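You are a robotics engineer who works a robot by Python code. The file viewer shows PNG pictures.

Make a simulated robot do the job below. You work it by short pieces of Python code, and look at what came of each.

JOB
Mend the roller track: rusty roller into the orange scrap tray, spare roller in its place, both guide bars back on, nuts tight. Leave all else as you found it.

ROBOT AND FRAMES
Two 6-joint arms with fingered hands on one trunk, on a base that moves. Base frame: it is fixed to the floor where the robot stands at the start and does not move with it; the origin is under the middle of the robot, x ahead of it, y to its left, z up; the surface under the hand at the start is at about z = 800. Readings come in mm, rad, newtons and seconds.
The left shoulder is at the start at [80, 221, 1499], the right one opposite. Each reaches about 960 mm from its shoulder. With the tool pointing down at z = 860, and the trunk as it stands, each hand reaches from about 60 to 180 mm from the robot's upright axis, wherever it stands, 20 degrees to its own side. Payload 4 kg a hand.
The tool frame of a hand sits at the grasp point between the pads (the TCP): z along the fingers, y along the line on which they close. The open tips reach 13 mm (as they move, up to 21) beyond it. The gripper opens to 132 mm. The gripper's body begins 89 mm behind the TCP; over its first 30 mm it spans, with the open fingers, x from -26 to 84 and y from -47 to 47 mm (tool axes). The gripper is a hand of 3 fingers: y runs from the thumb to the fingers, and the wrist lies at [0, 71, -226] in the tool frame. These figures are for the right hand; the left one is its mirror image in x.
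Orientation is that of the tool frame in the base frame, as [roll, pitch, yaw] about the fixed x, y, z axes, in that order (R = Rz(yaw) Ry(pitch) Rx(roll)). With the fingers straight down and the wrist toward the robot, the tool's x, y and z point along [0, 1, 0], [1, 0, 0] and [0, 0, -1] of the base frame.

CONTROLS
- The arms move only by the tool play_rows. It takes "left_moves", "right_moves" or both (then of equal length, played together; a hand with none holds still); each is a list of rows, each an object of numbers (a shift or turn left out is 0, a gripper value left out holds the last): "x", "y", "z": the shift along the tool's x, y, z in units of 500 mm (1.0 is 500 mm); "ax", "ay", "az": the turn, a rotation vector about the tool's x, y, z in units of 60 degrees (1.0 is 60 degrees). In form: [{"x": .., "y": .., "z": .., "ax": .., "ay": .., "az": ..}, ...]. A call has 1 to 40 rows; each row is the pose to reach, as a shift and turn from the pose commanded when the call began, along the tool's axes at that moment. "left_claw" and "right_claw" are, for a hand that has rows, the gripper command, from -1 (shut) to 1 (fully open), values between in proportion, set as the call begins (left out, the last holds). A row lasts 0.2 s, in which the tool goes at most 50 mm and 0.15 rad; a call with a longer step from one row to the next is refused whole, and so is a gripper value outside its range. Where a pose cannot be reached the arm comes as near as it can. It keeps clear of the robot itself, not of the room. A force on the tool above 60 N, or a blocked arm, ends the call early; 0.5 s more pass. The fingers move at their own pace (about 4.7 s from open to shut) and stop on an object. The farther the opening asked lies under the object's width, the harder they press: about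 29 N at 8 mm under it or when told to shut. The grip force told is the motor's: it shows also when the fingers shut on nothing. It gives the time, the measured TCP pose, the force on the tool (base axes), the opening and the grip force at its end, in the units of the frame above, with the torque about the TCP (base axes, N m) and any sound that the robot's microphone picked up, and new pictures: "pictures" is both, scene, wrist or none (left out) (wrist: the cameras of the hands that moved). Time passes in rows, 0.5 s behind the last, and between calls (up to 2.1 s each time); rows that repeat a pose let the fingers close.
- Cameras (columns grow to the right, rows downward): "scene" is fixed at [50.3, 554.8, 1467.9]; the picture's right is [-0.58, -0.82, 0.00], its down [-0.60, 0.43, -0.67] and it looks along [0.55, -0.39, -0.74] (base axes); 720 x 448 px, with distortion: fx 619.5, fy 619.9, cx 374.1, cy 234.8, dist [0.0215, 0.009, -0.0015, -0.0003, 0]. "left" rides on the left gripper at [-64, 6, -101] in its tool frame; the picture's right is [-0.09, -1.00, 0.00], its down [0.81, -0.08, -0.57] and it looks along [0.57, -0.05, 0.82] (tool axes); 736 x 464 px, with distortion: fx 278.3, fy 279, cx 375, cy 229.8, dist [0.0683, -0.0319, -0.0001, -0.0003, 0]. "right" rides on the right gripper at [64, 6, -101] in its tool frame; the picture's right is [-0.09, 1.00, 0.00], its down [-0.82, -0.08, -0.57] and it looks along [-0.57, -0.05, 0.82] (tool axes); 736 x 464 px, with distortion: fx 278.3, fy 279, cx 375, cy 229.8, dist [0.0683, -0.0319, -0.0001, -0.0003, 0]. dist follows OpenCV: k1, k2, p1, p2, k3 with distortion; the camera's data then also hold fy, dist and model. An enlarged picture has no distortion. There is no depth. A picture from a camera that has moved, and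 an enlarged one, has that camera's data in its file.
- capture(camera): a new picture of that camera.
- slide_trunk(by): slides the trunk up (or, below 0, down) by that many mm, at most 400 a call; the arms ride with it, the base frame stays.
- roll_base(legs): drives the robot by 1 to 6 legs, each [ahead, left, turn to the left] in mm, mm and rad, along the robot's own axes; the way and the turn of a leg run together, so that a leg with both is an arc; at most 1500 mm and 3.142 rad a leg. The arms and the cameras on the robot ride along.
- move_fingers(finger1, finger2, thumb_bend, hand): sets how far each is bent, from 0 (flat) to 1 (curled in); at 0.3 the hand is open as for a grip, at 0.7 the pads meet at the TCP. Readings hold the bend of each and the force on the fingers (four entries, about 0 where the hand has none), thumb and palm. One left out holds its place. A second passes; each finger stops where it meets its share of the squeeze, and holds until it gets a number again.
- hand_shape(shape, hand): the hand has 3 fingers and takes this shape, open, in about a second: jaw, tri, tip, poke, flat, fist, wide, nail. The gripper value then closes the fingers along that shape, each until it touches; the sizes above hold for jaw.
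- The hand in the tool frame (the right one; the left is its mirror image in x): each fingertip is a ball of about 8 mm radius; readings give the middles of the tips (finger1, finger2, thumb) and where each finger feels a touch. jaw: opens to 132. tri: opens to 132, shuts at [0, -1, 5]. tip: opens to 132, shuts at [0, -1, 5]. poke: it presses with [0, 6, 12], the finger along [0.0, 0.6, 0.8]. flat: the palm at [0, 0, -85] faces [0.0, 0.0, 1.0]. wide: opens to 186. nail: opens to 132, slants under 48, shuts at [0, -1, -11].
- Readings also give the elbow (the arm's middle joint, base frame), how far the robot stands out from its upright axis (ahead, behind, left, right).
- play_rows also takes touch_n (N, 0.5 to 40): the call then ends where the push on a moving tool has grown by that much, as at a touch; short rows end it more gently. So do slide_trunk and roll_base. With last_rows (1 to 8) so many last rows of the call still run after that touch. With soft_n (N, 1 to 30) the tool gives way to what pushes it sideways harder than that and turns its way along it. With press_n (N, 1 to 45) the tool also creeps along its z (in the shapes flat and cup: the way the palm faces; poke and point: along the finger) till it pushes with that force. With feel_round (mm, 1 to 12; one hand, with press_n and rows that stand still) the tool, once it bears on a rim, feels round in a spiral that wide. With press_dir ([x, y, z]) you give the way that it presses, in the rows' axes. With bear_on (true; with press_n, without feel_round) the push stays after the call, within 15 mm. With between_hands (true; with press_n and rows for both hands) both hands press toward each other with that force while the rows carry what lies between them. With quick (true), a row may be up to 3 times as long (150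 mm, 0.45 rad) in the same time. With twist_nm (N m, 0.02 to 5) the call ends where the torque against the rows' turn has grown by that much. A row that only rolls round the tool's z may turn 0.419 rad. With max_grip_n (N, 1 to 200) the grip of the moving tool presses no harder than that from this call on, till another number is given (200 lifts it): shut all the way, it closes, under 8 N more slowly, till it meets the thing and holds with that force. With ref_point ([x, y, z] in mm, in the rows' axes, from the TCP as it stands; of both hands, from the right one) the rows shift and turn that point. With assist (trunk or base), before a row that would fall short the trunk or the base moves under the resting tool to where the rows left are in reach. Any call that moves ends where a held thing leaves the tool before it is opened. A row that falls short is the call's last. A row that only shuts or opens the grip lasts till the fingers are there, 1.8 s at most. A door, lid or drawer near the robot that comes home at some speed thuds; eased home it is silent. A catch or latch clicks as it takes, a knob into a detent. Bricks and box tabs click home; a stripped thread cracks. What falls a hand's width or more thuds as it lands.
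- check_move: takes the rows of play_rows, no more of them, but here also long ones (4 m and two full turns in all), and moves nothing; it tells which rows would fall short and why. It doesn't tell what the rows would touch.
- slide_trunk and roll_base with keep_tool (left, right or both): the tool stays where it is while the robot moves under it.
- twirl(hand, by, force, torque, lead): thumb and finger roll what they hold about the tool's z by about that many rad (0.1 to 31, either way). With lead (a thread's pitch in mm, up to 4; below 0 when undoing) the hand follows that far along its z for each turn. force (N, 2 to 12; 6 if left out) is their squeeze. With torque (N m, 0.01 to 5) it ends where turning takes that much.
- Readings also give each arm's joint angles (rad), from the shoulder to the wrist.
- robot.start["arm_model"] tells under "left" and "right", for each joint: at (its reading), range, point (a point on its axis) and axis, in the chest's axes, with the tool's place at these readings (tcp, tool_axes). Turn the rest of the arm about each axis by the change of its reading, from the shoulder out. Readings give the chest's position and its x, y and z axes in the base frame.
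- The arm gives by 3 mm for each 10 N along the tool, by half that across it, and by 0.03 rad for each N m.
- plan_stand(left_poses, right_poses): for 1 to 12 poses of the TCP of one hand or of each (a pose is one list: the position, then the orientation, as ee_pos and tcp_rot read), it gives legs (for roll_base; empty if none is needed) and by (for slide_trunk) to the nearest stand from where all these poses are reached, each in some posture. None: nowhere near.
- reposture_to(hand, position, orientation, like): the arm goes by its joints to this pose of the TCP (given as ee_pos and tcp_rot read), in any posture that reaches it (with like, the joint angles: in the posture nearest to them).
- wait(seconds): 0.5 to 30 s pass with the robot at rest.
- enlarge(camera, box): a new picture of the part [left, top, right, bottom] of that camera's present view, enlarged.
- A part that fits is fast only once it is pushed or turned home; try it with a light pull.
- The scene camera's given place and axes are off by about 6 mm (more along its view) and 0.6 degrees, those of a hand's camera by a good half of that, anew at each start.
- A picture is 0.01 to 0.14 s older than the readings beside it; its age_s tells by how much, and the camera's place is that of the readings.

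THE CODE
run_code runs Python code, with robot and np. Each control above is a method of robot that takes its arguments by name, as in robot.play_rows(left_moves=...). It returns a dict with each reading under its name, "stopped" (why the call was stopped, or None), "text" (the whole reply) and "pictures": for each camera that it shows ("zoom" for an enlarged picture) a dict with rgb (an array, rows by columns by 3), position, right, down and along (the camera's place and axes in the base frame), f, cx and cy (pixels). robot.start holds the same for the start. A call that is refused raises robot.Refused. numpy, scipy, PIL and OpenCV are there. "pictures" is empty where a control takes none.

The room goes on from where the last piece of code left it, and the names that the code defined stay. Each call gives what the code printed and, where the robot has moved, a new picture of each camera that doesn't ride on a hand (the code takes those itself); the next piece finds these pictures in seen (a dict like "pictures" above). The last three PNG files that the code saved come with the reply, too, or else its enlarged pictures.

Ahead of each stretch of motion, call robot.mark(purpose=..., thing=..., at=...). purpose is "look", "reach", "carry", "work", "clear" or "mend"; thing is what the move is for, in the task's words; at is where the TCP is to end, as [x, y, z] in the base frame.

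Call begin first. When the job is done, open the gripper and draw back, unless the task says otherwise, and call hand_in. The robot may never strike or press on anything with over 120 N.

Request:
begin()

```text
The code runs in /workdir/runs/start0.
clock: 0.0
left_ee_pos: [727.8, 221.3, 968.8]
left_tcp_rot: [2.642, 0.001, 1.572]
left_wrist_force: [0.3, -0.5, -0.4]
left_torque: [-0.03, -0.03, 0.0]
left_gripper_width: 132.1
left_gripper_force: 0.1
left_shape: jaw
left_bend: [0.3, 0.3, 0.3]
left_finger forces: [0.0, 0.1, 0.1, 0.1, 0.0, 0.0]
left_fingertips: [[-11.7, 73.9, 4.6], [11.5, 73.9, 4.7], [-0.1, -75.2, 4.0]]
left_joint angles: [0.0, 0.641, 0.0, 0.988, 0.0, -1.824, 0.0]
left_elbow: [335.1, 219.8, 1221.8]
right_ee_pos: [581.1, 55.8, 945.3]
right_tcp_rot: [-3.141, 0.002, 1.57]
right_wrist_force: [-0.6, 0.0, -0.1]
right_torque: [0.01, -0.02, -0.01]
right_gripper_width: 132.0
right_gripper_force: 0.0
right_shape: jaw
right_bend: [0.3, 0.3, 0.3]
right_finger forces: [0.0, 0.0, 0.1, 0.0, 0.1, 0.0]
right_fingertips: [[11.5, 74.1, 5.4], [-11.9, 74.4, 4.7], [-0.2, -74.7, 4.8]]
right_joint angles: [-0.45, 0.817, 0.0, 0.581, 0.316, -2.023, 0.497]
right_elbow: [351.6, -91.2, 1269.2]
trunk travel left (down, up): [-752.0, 88.0]
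robot x, y, heading: [2.4, 0.3, -0.004]
stands out: [807.0, 290.0, 294.0, 315.0]
chest position: [5.4, 0.9, 1499.4]
chest axes: [[1.0, 0.0, -0.0036], [0.0, 1.0, -0.0008], [0.0036, 0.0008, 1.0]]
at 0 s; pictures: scene
```

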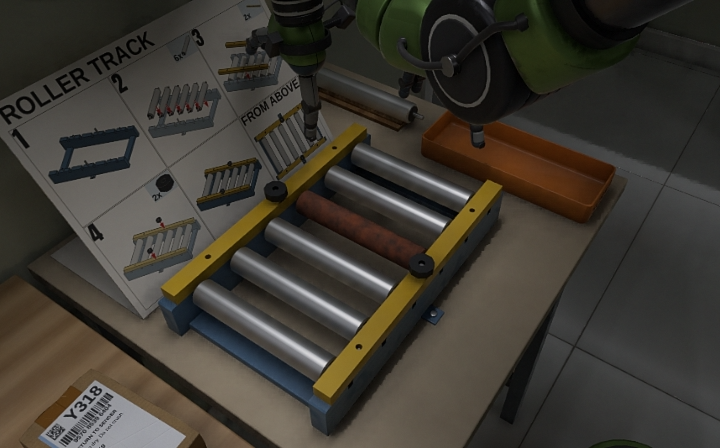

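```python
from PIL import Image
import json
print(robot.start.keys())
print(robot.start['text'] if 'text' in robot.start else '')
print(robot.start['arm_model'])
def save(p,name,scale=1):
    im=Image.fromarray(np.asarray(p['rgb']).astype(np.uint8))
    if scale!=1: im=im.resize((int(im.width*scale),int(im.height*scale)),Image.LANCZOS)
    im.save(name)
r=robot.capture(camera='scene'); sc=r['pictures']['scene']; print({k:v for k,v in sc.items() if k!='rgb'}); save(sc,'scene.png',2)
r=robot.capture(camera='left'); l0=r['pictures']['left']; print({k:v for k,v in l0.items() if k!='rgb'}); save(l0,'l.png',2)
r=robot.capture(camera='right'); r0=r['pictures']['right']; print({k:v for k,v in r0.items() if k!='rgb'}); save(r0,'r.png',2)
```

```text
dict_keys(['stopped', 'text', 'clock', 'left_ee_pos', 'left_tcp_rot', 'left_wrist_force', 'left_torque', 'left_gripper_width', 'left_gripper_force', 'left_shape', 'left_bend', 'left_finger forces', 'left_fingertips', 'left_joint angles', 'left_elbow', 'right_ee_pos', 'right_tcp_rot', 'right_wrist_force', 'right_torque', 'right_gripper_width', 'right_gripper_force', 'right_shape', 'right_bend', 'right_finger forces', 'right_fingertips', 'right_joint angles', 'right_elbow', 'trunk travel left (down, up)', 'robot x, y, heading', 'stands out', 'chest position', 'chest axes', 'pictures', 'arm_model'])
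clock: 0.0
left_ee_pos: [727.8, 221.3, 968.8]
left_tcp_rot: [2.642, 0.001, 1.572]
left_wrist_force: [0.3, -0.5, -0.4]
left_torque: [-0.03, -0.03, 0.0]
left_gripper_width: 132.1
left_gripper_force: 0.1
left_shape: jaw
left_bend: [0.3, 0.3, 0.3]
left_finger forces: [0.0, 0.1, 0.1, 0.1, 0.0, 0.0]
left_fingertips: [[-11.7, 73.9, 4.6], [11.5, 73.9, 4.7], [-0.1, -75.2, 4.0]]
left_joint angles: [0.0, 0.641, 0.0, 0.988, 0.0, -1.824, 0.0]
left_elbow: [335.1, 219.8, 1221.8]
right_ee_pos: [581.1, 55.8, 945.3]
right_tcp_rot: [-3.141, 0.002, 1.57]
right_wrist_force: [-0.6, 0.0, -0.1]
right_torque: [0.01, -0.02, -0.01]
right_gripper_width: 132.0
right_gripper_force: 0.0
right_shape: jaw
right_bend: [0.3, 0.3, 0.3]
right_finger forces: [0.0, 0.0, 0.1, 0.0, 0.1, 0.0]
right_fingertips: [[11.5, 74.1, 5.4], [-11.9, 74.4, 4.7], [-0.2, -74.7, 4.8]]
right_joint angles: [-0.45, 0.817, 0.0, 0.581, 0.316, -2.023, 0.497]
right_elbow: [351.6, -91.2, 1269.2]
trunk travel left (down, up): [-752.0, 88.0]
robot x, y, heading: [2.4, 0.3, -0.004]
stands out: [807.0, 290.0, 294.0, 315.0]
chest position: [5.4, 0.9, 1499.4]
chest axes: [[1.0, 0.0, -0.0036], [0.0, 1.0, -0.0008], [0.0036, 0.0008, 1.0]]
{'left': {'at': [0.0, 0.64036, 0.0, 0.98786, -0.00017, -1.82404, -0.00035], 'range': [[-1.8675, 1.8675], [-1.15192, 2.16421], [0.0, 0.0], [0.03491, 2.56563], [-2.86234, 2.86234], [-2.00713, 2.00713], [-3.00197, 3.00197]], 'point': [[74.2, 219.6, 104.2], [74.6, 219.7, 0.6], [142.1, 219.7, -89.4], [330.1, 219.9, -276.5], [441.6, 219.9, -307.7], [673.8, 219.9, -293.5], [660.4, 219.9, -362.2]], 'axis': [[-0.0036, -0.0008, 1.0], [0.0, -1.0, -0.0008], [0.0, 0.0, 0.0], [0.0, -1.0, -0.0008], [-0.9981, 0.0001, -0.061], [0.0, -1.0, -0.0009], [0.191, -0.0009, 0.9816]], 'slides': [False, False, False, False, False, False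, False], 'tcp': [721.3, 220.0, -525.1], 'tool_axes': [[0.0003, 1.0, 0.0008], [0.8747, -0.0007, 0.4847], [0.4847, 0.0006, -0.8747]]}, 'right': {'at': [-0.45082, 0.81681, 0.0, 0.58102, 0.31538, -2.02231, 0.49707], 'range': [[-1.8675, 1.8675], [-1.15192, 2.16421], [0.0, 0.0], [0.03491, 2.56563], [-2.86234, 2.86234], [-2.00713, 2.00713], [-3.00197, 3.00197]], 'point': [[74.2, -222.1, 103.8], [74.6, -222.0, 0.2], [148.7, -186.2, -76.5], [344.8, -91.4, -227.7], [436.2, -47.2, -283.6], [642.5, 52.7, -322.8], [597.9, 52.7, -376.7]], 'axis': [[0.0036, 0.0008, -1.0], [0.4358, -0.9001, 0.0009], [0.0, 0.0, 0.0], [0.4358, -0.9001, 0.0009], [0.8872, 0.4294, -0.1686], [0.3673, -0.8787, -0.3049], [-0.6382, 0.0003, -0.7699]], 'slides': [False, False, False, False, False, False, False], 'tcp': [573.2, 52.8, -548.8], 'tool_axes': [[-0.0002, 1.0, 0.0006], [1.0, 0.0002, 0.006], [0.006, 0.0006, -1.0]]}}
{'position': array([  50.3,  554.8, 1467.9]), 'right': array([-0.5765, -0.8171,  0.    ]), 'down': array([-0.6035,  0.4258, -0.6742]), 'along': array([ 0.5509, -0.3887, -0.7386]), 'f': 619.5, 'cx': 374.1, 'cy': 234.8, 'fy': 619.9, 'dist': array([ 0.0215,  0.009 , -0.0015, -0.0003,  0.    ]), 'model': 'radial', 'age_s': 0.017}
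{'position': array([ 685.5,  155.8, 1061.1]), 'right': array([-0.8741, -0.092 , -0.477 ]), 'down': array([-0.3414,  0.8149,  0.4684]), 'along': array([ 0.3457,  0.5722, -0.7437]), 'f': 278.3, 'cx': 375.0, 'cy': 229.8, 'fy': 279.0, 'dist': array([ 0.0683, -0.0319, -0.0001, -0.0003,  0.    ]), 'model': 'radial', 'age_s': 0.038}
{'position': array([ 587. ,  117.3, 1048.7]), 'right': array([ 0.9958, -0.0919, -0.0012]), 'down': array([-0.0745, -0.814 ,  0.5761]), 'along': array([-0.054 , -0.5735, -0.8174]), 'f': 278.3, 'cx': 375.0, 'cy': 229.8, 'fy': 279.0, 'dist': array([ 0.0683, -0.0319, -0.0001, -0.0003,  0.    ]), 'model': 'radial', 'age_s': 0.039}
at 0 s; pictures: scene.png, l.png, r.png
```

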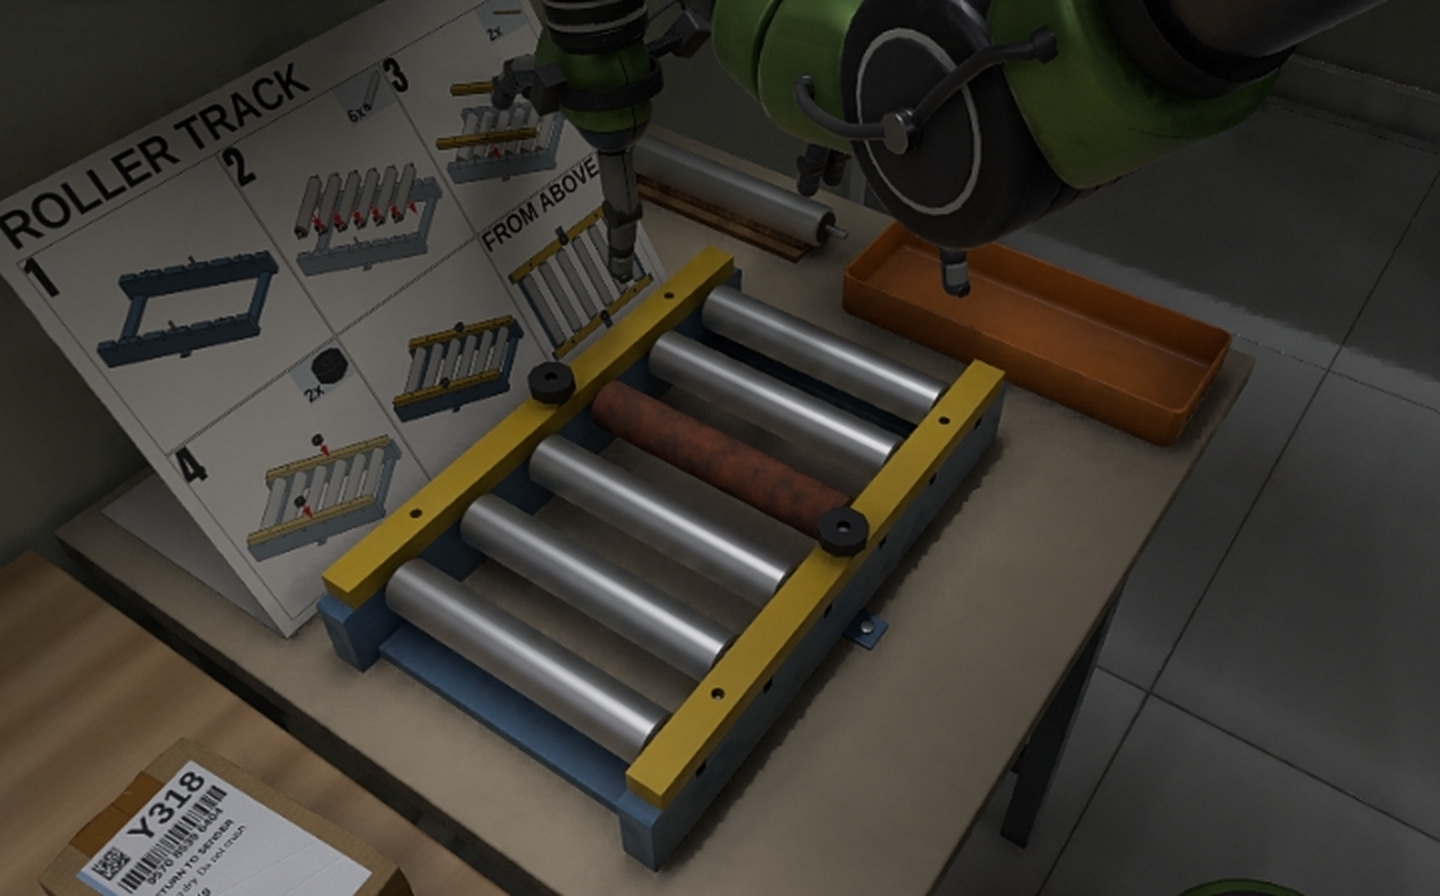

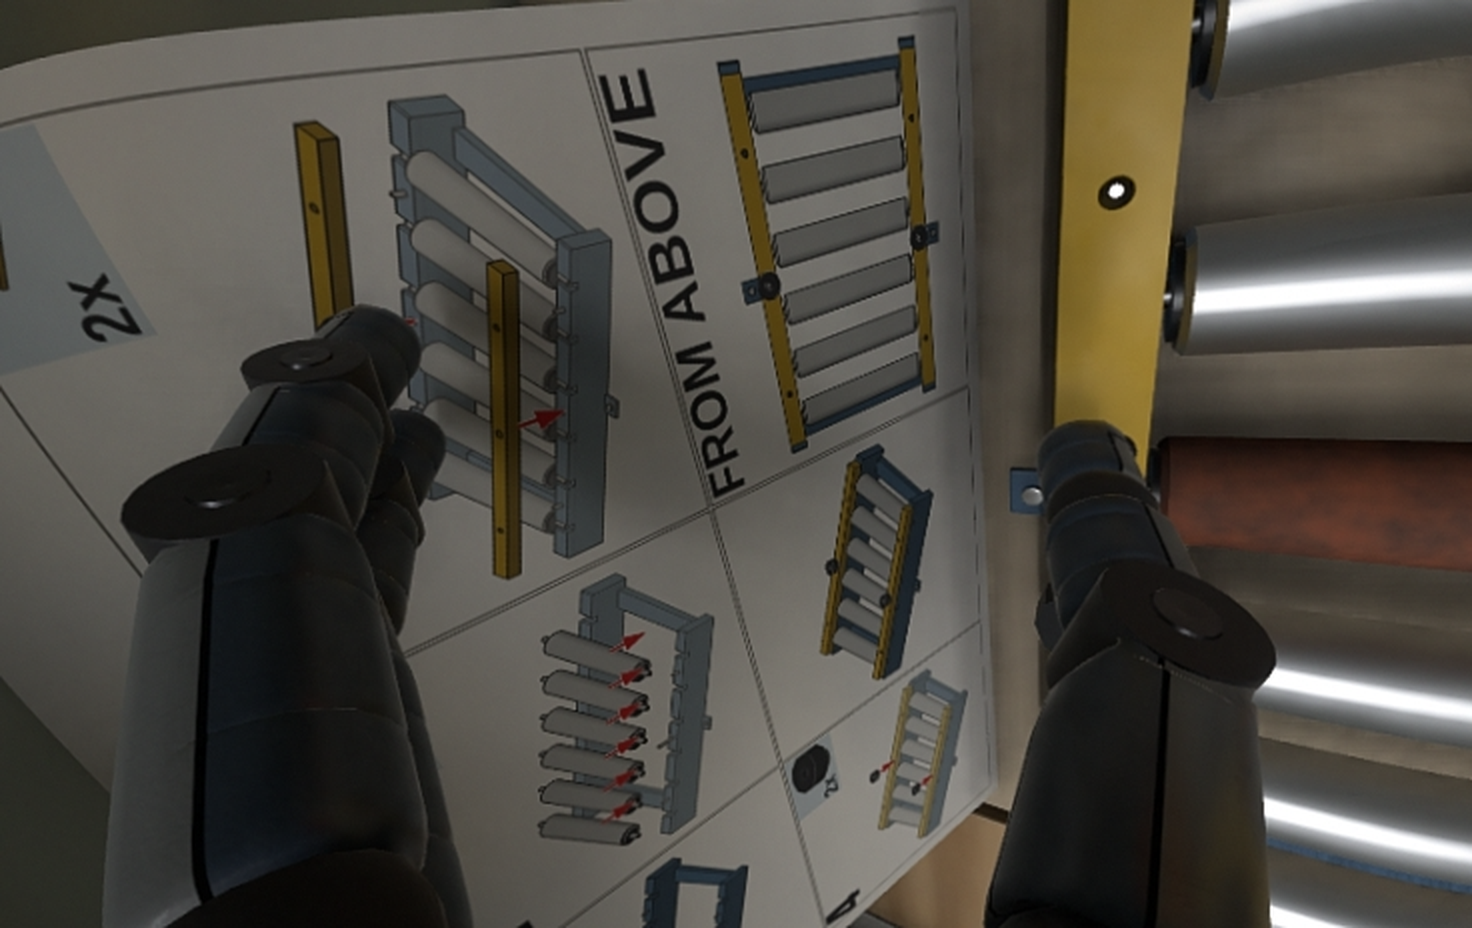

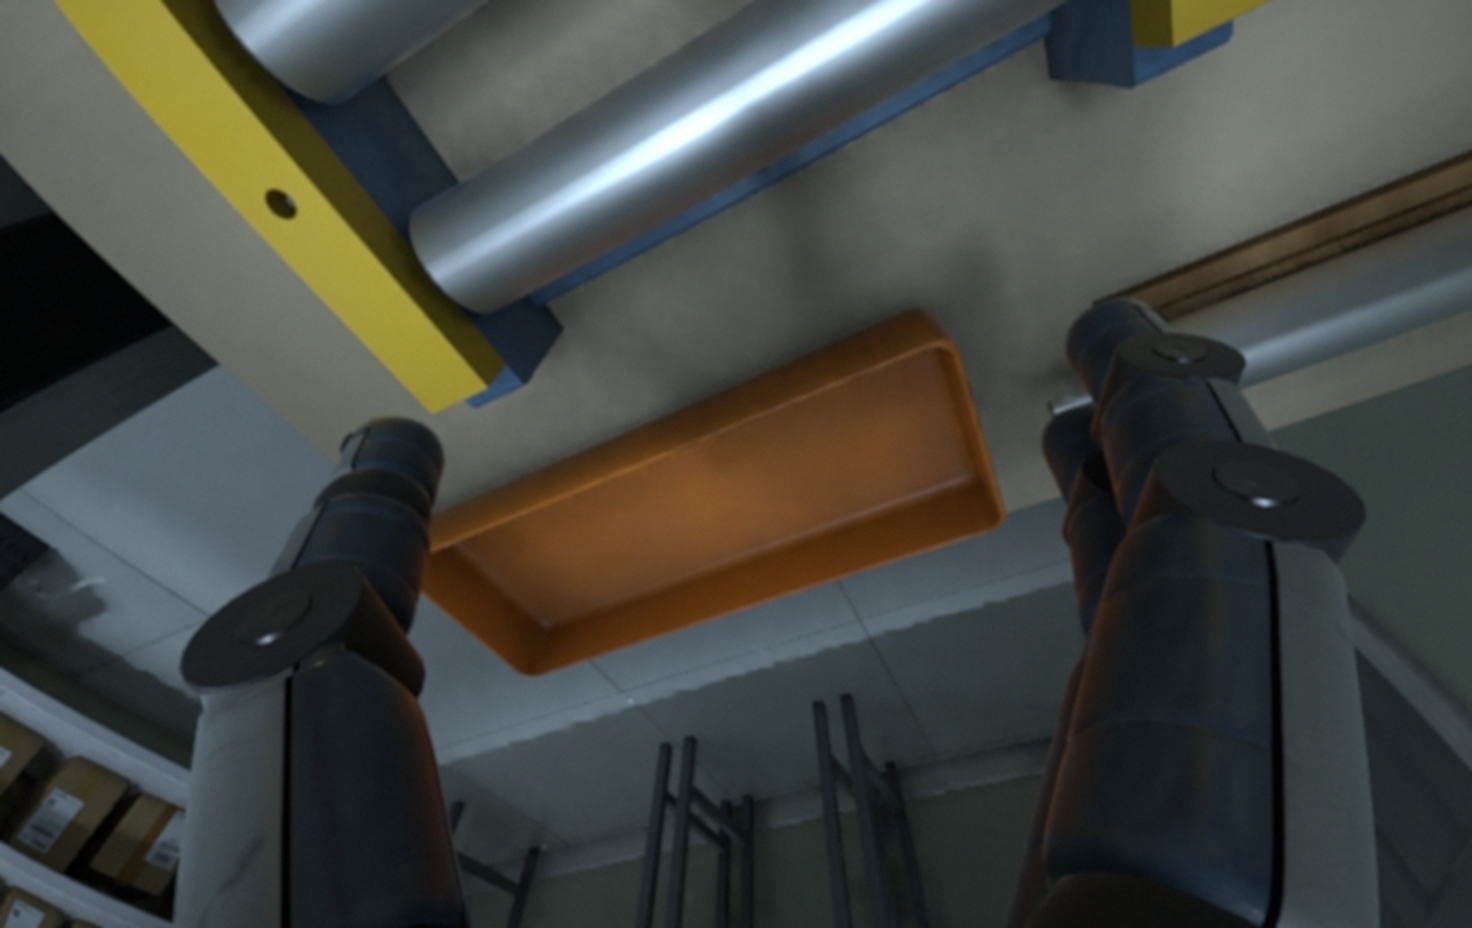

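```python
def zoom(cam,box,name,scale=1.5,gamma=0.7):
    r=robot.enlarge(camera=cam,box=box); p=r['pictures']['zoom']
    q=dict(p); q['rgb']=255*(np.asarray(p['rgb'])/255.)**gamma
    save(q,name,scale)
    print(name,np.asarray(p['rgb']).shape,{k:v for k,v in p.items() if k!='rgb'})
    return p
z1=zoom('scene',[0,60,240,210],'z1.png')
z2=zoom('scene',[120,0,360,150],'z2.png')
z3=zoom('scene',[80,150,320,300],'z3.png')
```

```text
z1.png (450, 720, 3) {'position': array([  50.3,  554.8, 1467.9]), 'right': array([-0.5765, -0.8171,  0.    ]), 'down': array([-0.6035,  0.4258, -0.6742]), 'along': array([ 0.5509, -0.3887, -0.7386]), 'f': 1861.7, 'cx': 1117.4, 'cy': 522.6, 'age_s': 0.017}
z2.png (450, 720, 3) {'position': array([  50.3,  554.8, 1467.9]), 'right': array([-0.5765, -0.8171,  0.    ]), 'down': array([-0.6035,  0.4258, -0.6742]), 'along': array([ 0.5509, -0.3887, -0.7386]), 'f': 1866.9, 'cx': 761.9, 'cy': 703.5, 'age_s': 0.017}
z3.png (450, 720, 3) {'position': array([  50.3,  554.8, 1467.9]), 'right': array([-0.5765, -0.8171,  0.    ]), 'down': array([-0.6035,  0.4258, -0.6742]), 'along': array([ 0.5509, -0.3887, -0.7386]), 'f': 1860.7, 'cx': 880.2, 'cy': 254.2, 'age_s': 0.017}
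at 0 s; pictures: z1.png, z2.png, z3.png
```

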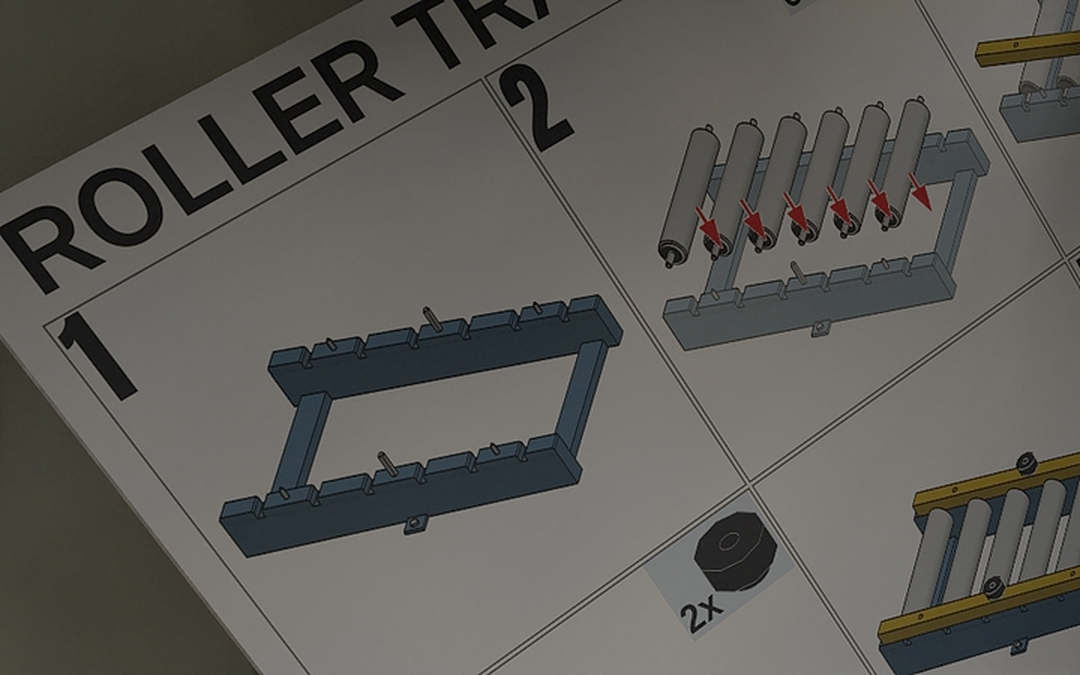

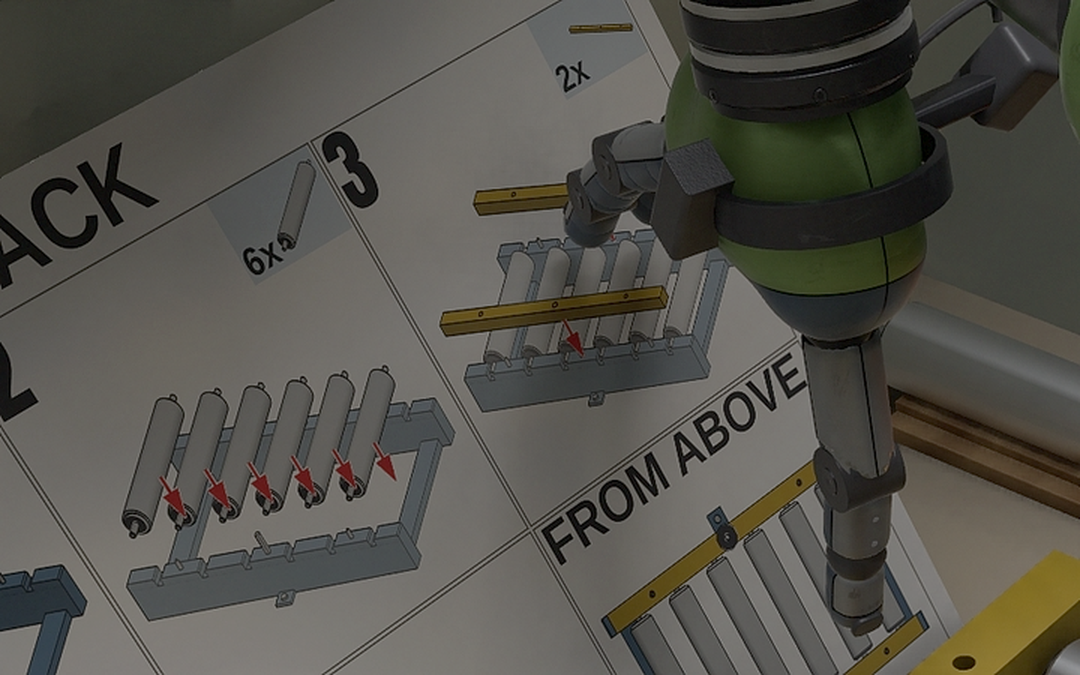

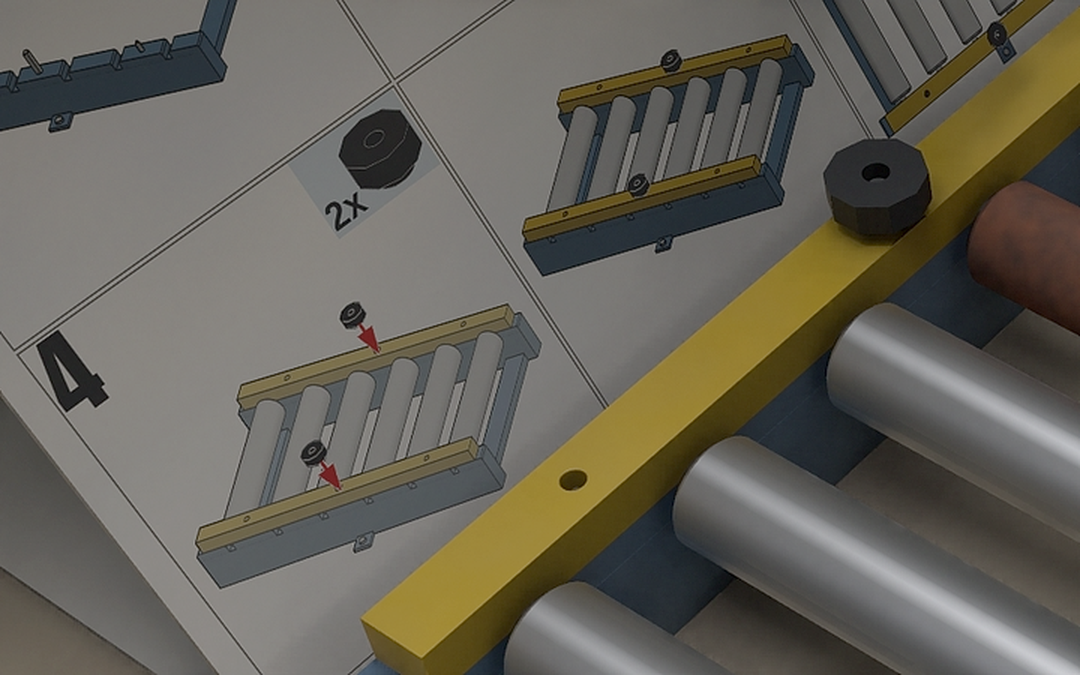

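```python
z4=zoom('scene',[215,150,335,225],'z4.png')
z5=zoom('scene',[365,235,485,310],'z5.png')
z6=zoom('scene',[280,365,400,440],'z6.png')
```

```text
z4.png (450, 720, 3) {'position': array([  50.3,  554.8, 1467.9]), 'right': array([-0.5765, -0.8171,  0.    ]), 'down': array([-0.6035,  0.4258, -0.6742]), 'along': array([ 0.5509, -0.3887, -0.7386]), 'f': 3719.2, 'cx': 953.7, 'cy': 508.2, 'age_s': 0.017}
z5.png (450, 720, 3) {'position': array([  50.3,  554.8, 1467.9]), 'right': array([-0.5765, -0.8171,  0.    ]), 'down': array([-0.6035,  0.4258, -0.6742]), 'along': array([ 0.5509, -0.3887, -0.7386]), 'f': 3715.1, 'cx': 54.8, 'cy': -1.1, 'age_s': 0.017}
z6.png (450, 720, 3) {'position': array([  50.3,  554.8, 1467.9]), 'right': array([-0.5765, -0.8171,  0.    ]), 'down': array([-0.6035,  0.4258, -0.6742]), 'along': array([ 0.5509, -0.3887, -0.7386]), 'f': 3721.8, 'cx': 564.4, 'cy': -781.2, 'age_s': 0.017}
at 0 s; pictures: z4.png, z5.png, z6.png
```

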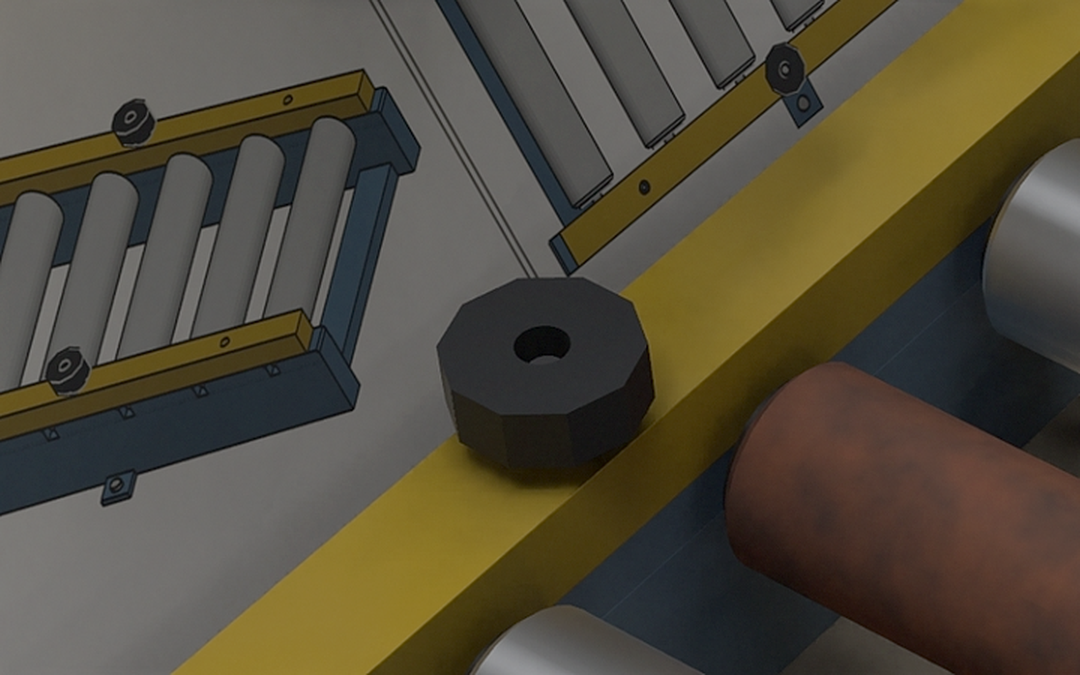

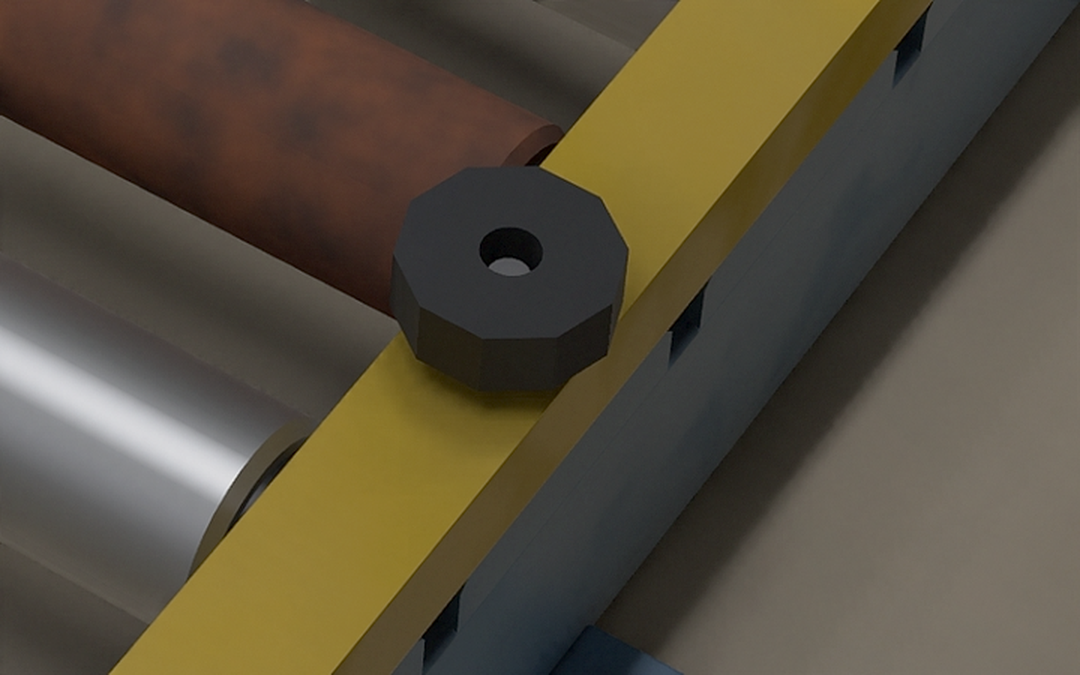

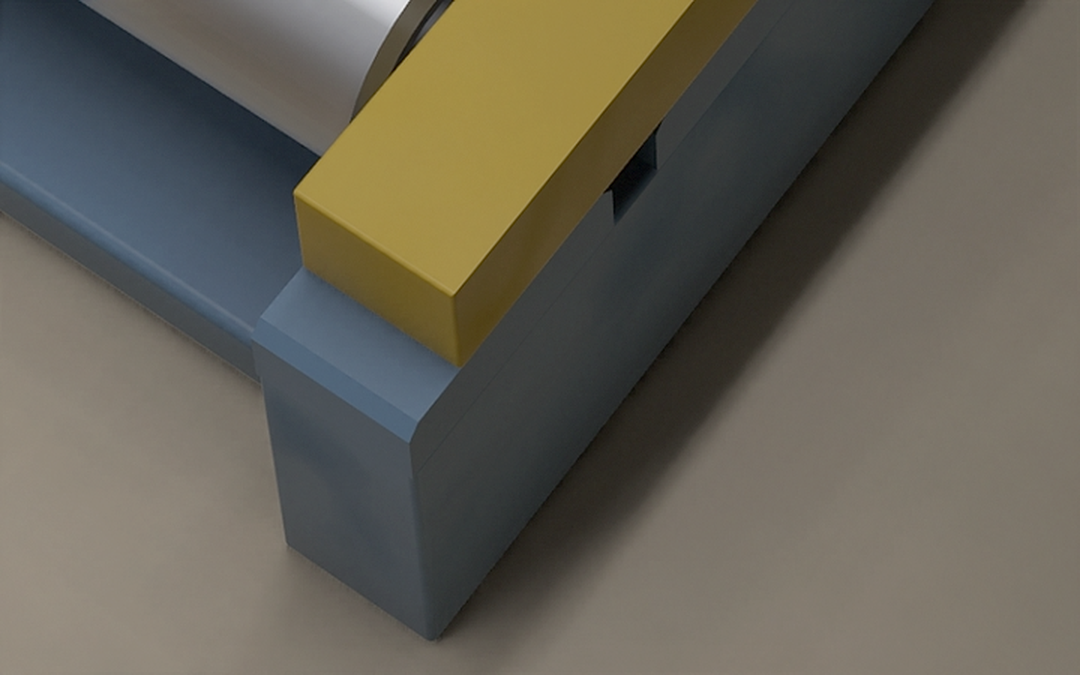

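```python
z7=zoom('scene',[140,245,260,345],'z7.png')
z8=zoom('scene',[310,85,440,175],'z8.png')
z9=zoom('scene',[430,165,550,245],'z9.png')
```

```text
z7.png (450, 720, 3) {'position': array([  50.3,  554.8, 1467.9]), 'right': array([-0.5765, -0.8171,  0.    ]), 'down': array([-0.6035,  0.4258, -0.6742]), 'along': array([ 0.5509, -0.3887, -0.7386]), 'f': 2792.5, 'cx': 1142.5, 'cy': -46.1, 'age_s': 0.017}
z8.png (450, 720, 3) {'position': array([  50.3,  554.8, 1467.9]), 'right': array([-0.5765, -0.8171,  0.    ]), 'down': array([-0.6035,  0.4258, -0.6742]), 'along': array([ 0.5509, -0.3887, -0.7386]), 'f': 3110.9, 'cx': 355.5, 'cy': 749.8, 'age_s': 0.017}
z9.png (450, 720, 3) {'position': array([  50.3,  554.8, 1467.9]), 'right': array([-0.5765, -0.8171,  0.    ]), 'down': array([-0.6035,  0.4258, -0.6742]), 'along': array([ 0.5509, -0.3887, -0.7386]), 'f': 3489.2, 'cx': -292.0, 'cy': 392.4, 'age_s': 0.017}
at 0 s; pictures: z7.png, z8.png, z9.png
```

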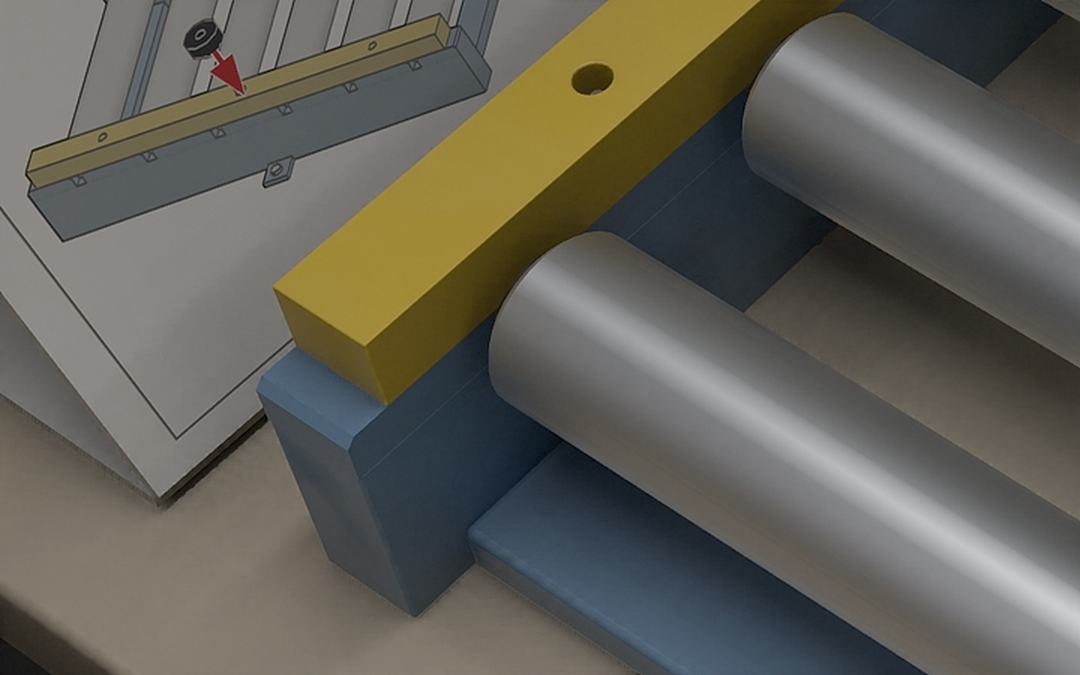

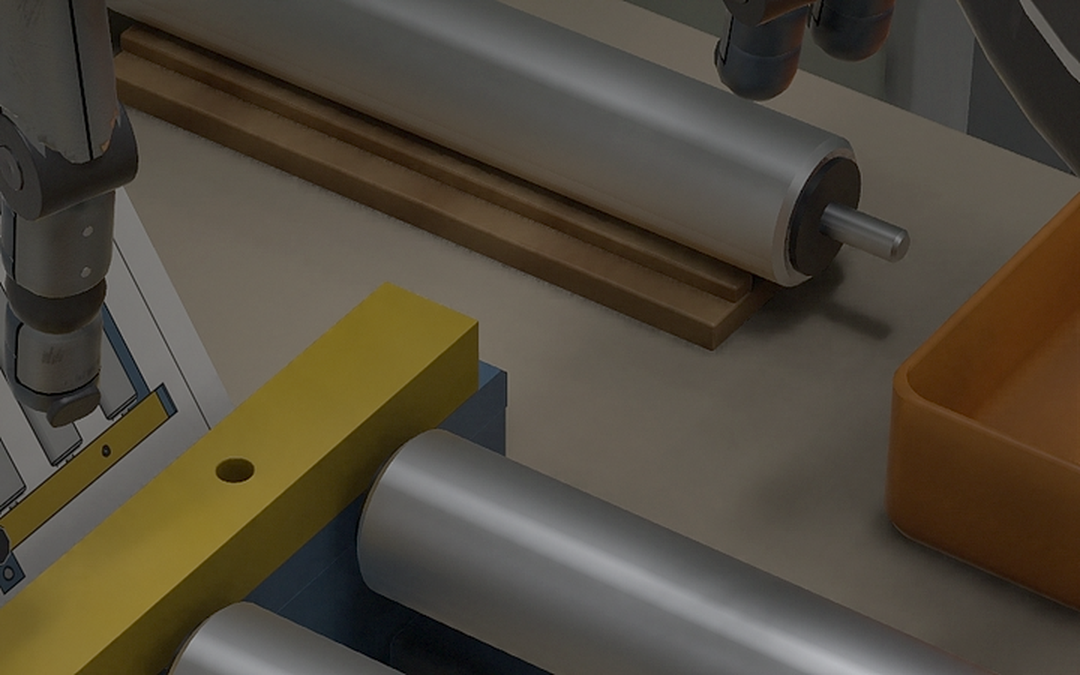

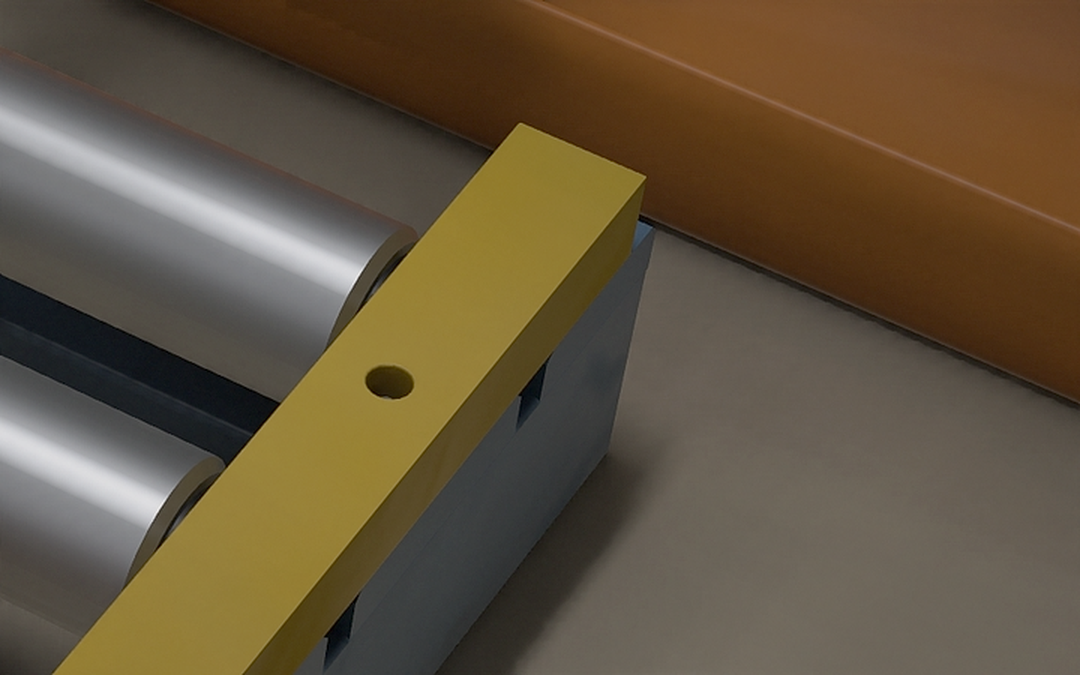

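```python
import cv2
from scipy.spatial.transform import Rotation as Rot
np.set_printoptions(precision=1,suppress=True,linewidth=160)
def ray(p,u,v,scale=1):
    u=(u+0.5)/scale-0.5; v=(v+0.5)/scale-0.5
    K=np.array([[p['f'],0,p['cx']],[0,p.get('fy',p['f']),p['cy']],[0,0,1.]])
    if 'dist' in p and p['dist'] is not None:
        x,y=cv2.undistortPointsIter(np.array([[[u,v]]],float),K,np.array(p['dist'],float),None,None,(3,100,1e-10))[0,0]
    else: x,y=(u-K[0,2])/K[0,0],(v-K[1,2])/K[1,1]
    d=np.array(p['along'])+x*np.array(p['right'])+y*np.array(p['down'])
    return np.array(p['position'],float),d/np.linalg.norm(d)
def onz(p,u,v,z,scale=1):
    o,d=ray(p,u,v,scale); return o+d*(z-o[2])/d[2]
def tri(*rays):
    A=np.zeros((3,3));b=np.zeros(3)
    for o,d in rays:
        M=np.eye(3)-np.outer(d,d);A+=M;b+=M@o
    x=np.linalg.solve(A,b)
    return x,[round(float(np.linalg.norm(np.cross(x-o,d))),1) for o,d in rays]
def proj(p,X,scale=1):
    X=np.atleast_2d(np.array(X,float))-np.array(p['position'])
    c=np.stack([X@np.array(p['right']),X@np.array(p['down']),X@np.array(p['along'])],1)
    K=np.array([[p['f'],0,p['cx']],[0,p.get('fy',p['f']),p['cy']],[0,0,1.]])
    uv=cv2.projectPoints(c,np.zeros(3),np.zeros(3),K,np.array(p.get('dist',np.zeros(5)),float))[0][:,0]
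    return (uv+0.5)*scale-0.5
zr1=zoom('right',[90,70,330,220],'zr1.png')
zr2=zoom('right',[450,0,690,150],'zr2.png')
zl1=zoom('left',[470,0,710,280],'zl1.png')
```

```text
zr1.png (461, 736, 3) {'position': array([ 587. ,  117.3, 1048.7]), 'right': array([ 1. , -0.1, -0. ]), 'down': array([-0.1, -0.8,  0.6]), 'along': array([-0.1, -0.6, -0.8]), 'f': 873.3, 'cx': 868.5, 'cy': 490.1, 'age_s': 0.039}
zr2.png (461, 736, 3) {'position': array([ 587. ,  117.3, 1048.7]), 'right': array([ 1. , -0.1, -0. ]), 'down': array([-0.1, -0.8,  0.6]), 'along': array([-0.1, -0.6, -0.8]), 'f': 859.7, 'cx': -224.6, 'cy': 698.3, 'age_s': 0.039}
zl1.png (461, 736, 3) {'position': array([ 685.5,  155.8, 1061.1]), 'right': array([-0.9, -0.1, -0.5]), 'down': array([-0.3,  0.8,  0.5]), 'along': array([ 0.3,  0.6, -0.7]), 'f': 460.1, 'cx': 28.6, 'cy': 378.6, 'age_s': 0.038}
at 0 s; pictures: zr1.png, zr2.png, zl1.png
```

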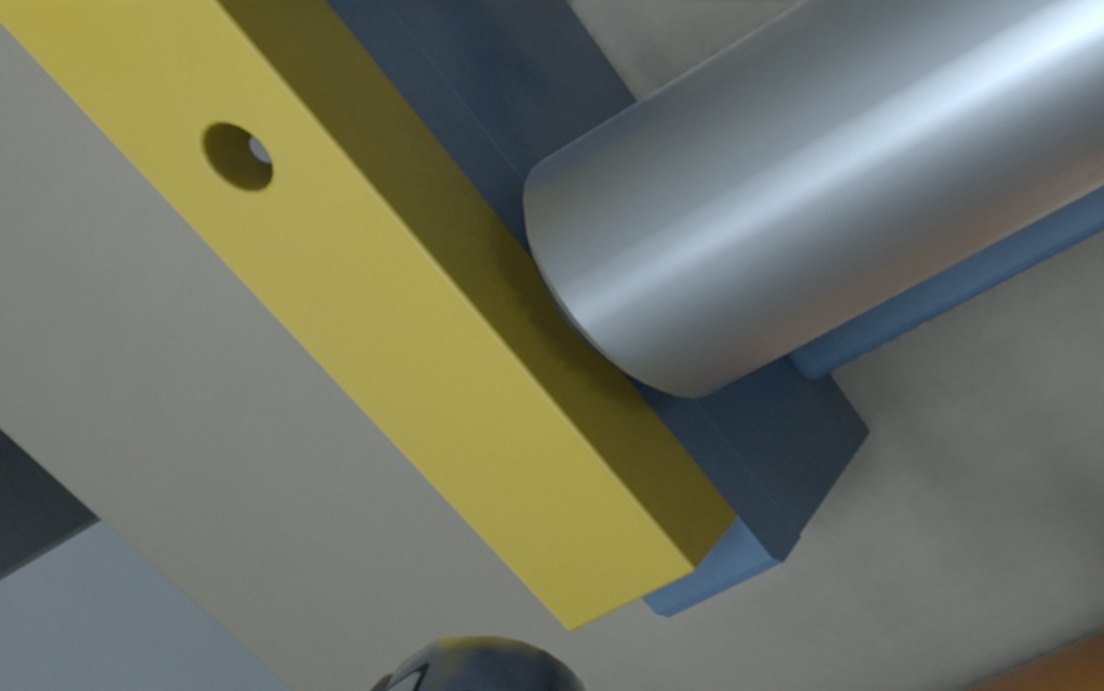

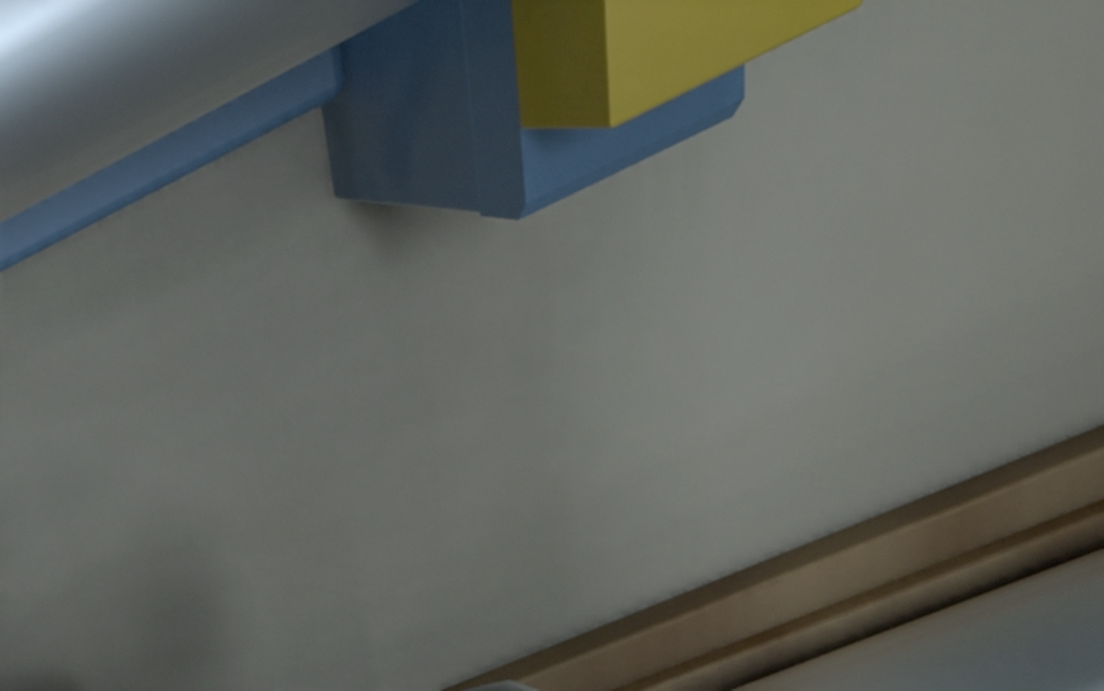

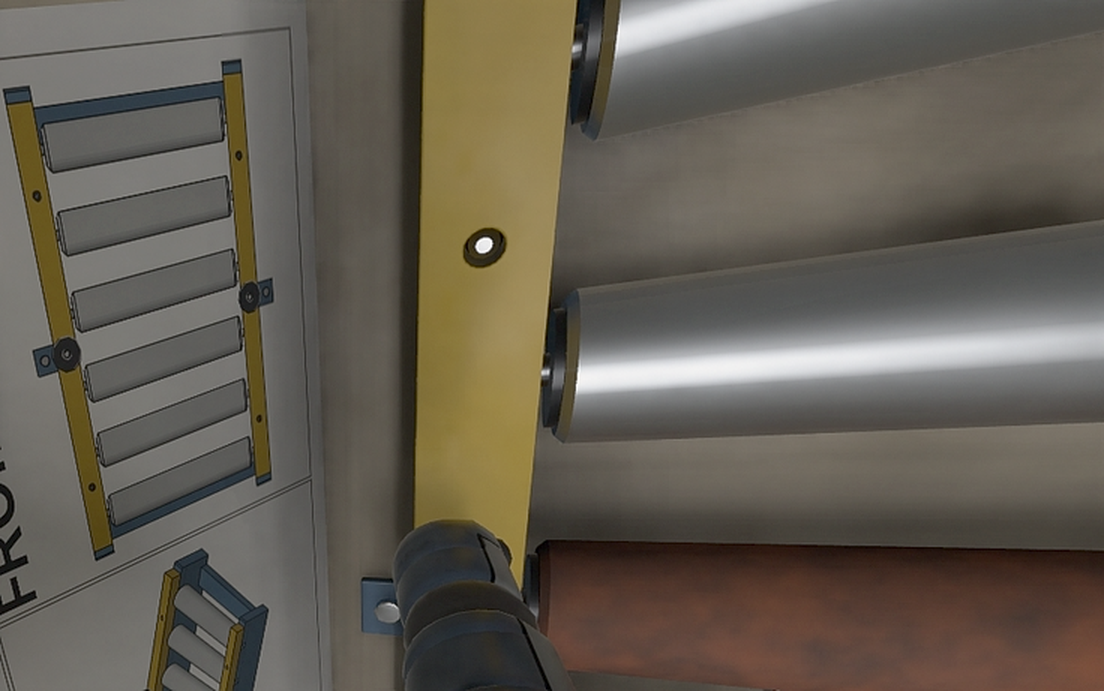

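```python
S=1.5
print('near hole R',tri(ray(z9,389,382,S),ray(zr1,238,156,S)))
print('near bar R outer top',tri(ray(z9,647,176,S),ray(zr1,569,630,S)))
print('near bar R inner top',tri(ray(z9,520,123,S),ray(zr1,694,570,S)))
print('far bar R inner top',tri(ray(z8,478,322,S),ray(zr2,611,127,S)))
print('far bar R outer top',tri(ray(z8,386,282,S),ray(zr2,862,4,S)))
print('far bar R inner bottom',tri(ray(z8,478,388,S),ray(zr2,522,127,S)))
print('far hole R',tri(ray(z8,235,470,S),ray(zl1,484,247,S)))
for z in (870,880,885):
    print(z)
    for n,p,u,v in [('nearR hole',z9,389,382),('farR hole',z8,235,470),('farL hole',z7,592,79),('nearL in',z6,294,193),('nearL out',z6,454,296),('nearR in',z9,520,123),('nearR out',z9,647,176),('farL out',z7,274,288),('farL in',z7,367,346),('farR out',z8,386,282),('farR in',z8,478,322)]:
        print(n,onz(p,u,v,z,S))
    print('nearL hole',onz(sc,717,693,z,2))
print('base corners',onz(z6,434,640,800,S),onz(z6,287,545,800,S),onz(z7,416,616,800,S),onz(z9,607,455,800,S),onz(zr1,869,431,800,S),onz(zr2,335,196,800,S))
```

```text
near hole R (array([454.4, 100.2, 872.2]), [6.4, 6.4])
near bar R outer top (array([467.6,  32. , 872.8]), [7.0, 7.0])
near bar R inner top (array([489.8,  39.8, 871.8]), [7.1, 7.1])
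far bar R inner top (array([703.7, 107.9, 852.7]), [0.2, 0.2])
far bar R outer top (array([727.2, 116.8, 853.6]), [1.1, 1.1])
far bar R inner bottom (array([702.3, 108.5, 835.9]), [0.8, 0.8])
far hole R (array([679.2, 179.9, 863.4]), [3.8, 3.8])
870
nearR hole [456.5 105.8 870. ]
farR hole [674.7 187.  870. ]
farL hole [586.7 433.4 870. ]
nearL in [355.1 420.  870. ]
nearL out [332.9 411.6 870. ]
nearR in [490.1  47.2 870. ]
nearR out [468.2  38.7 870. ]
farL out [574.3 501.1 870. ]
farL in [552.5 492.6 870. ]
farR out [707.7 128.5 870. ]
farR in [685.7 120.5 870. ]
nearL hole [368.2 352.3 870. ]
880
nearR hole [449.7 113.4 880. ]
farR hole [664.2 193.1 880. ]
farL hole [577.8 435.4 880. ]
nearL in [350.  422.2 880. ]
nearL out [328.1 414.  880. ]
nearR in [482.7  55.7 880. ]
nearR out [461.2  47.3 880. ]
farL out [565.5 502.  880. ]
farL in [544.1 493.7 880. ]
farR out [696.7 135.6 880. ]
farR in [675.  127.7 880. ]
nearL hole [362.9 355.7 880. ]
885
nearR hole [446.3 117.1 885. ]
farR hole [659.  196.2 885. ]
farL hole [573.3 436.4 885. ]
nearL in [347.4 423.4 885. ]
nearL out [325.8 415.2 885. ]
nearR in [479.   59.9 885. ]
nearR out [457.7  51.7 885. ]
farL out [561.2 502.4 885. ]
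farL in [539.9 494.2 885. ]
farR out [691.2 139.2 885. ]
farR in [669.7 131.4 885. ]
nearL hole [360.2 357.4 885. ]
base corners [327.8 422.2 800. ] [349.1 430.6 800. ] [546.7 503.  800. ] [468.1  33.8 800. ] [491.1  24.7 800. ] [693.6  99.9 800. ]
at 0 s; pictures: none, as the robot has not moved
```

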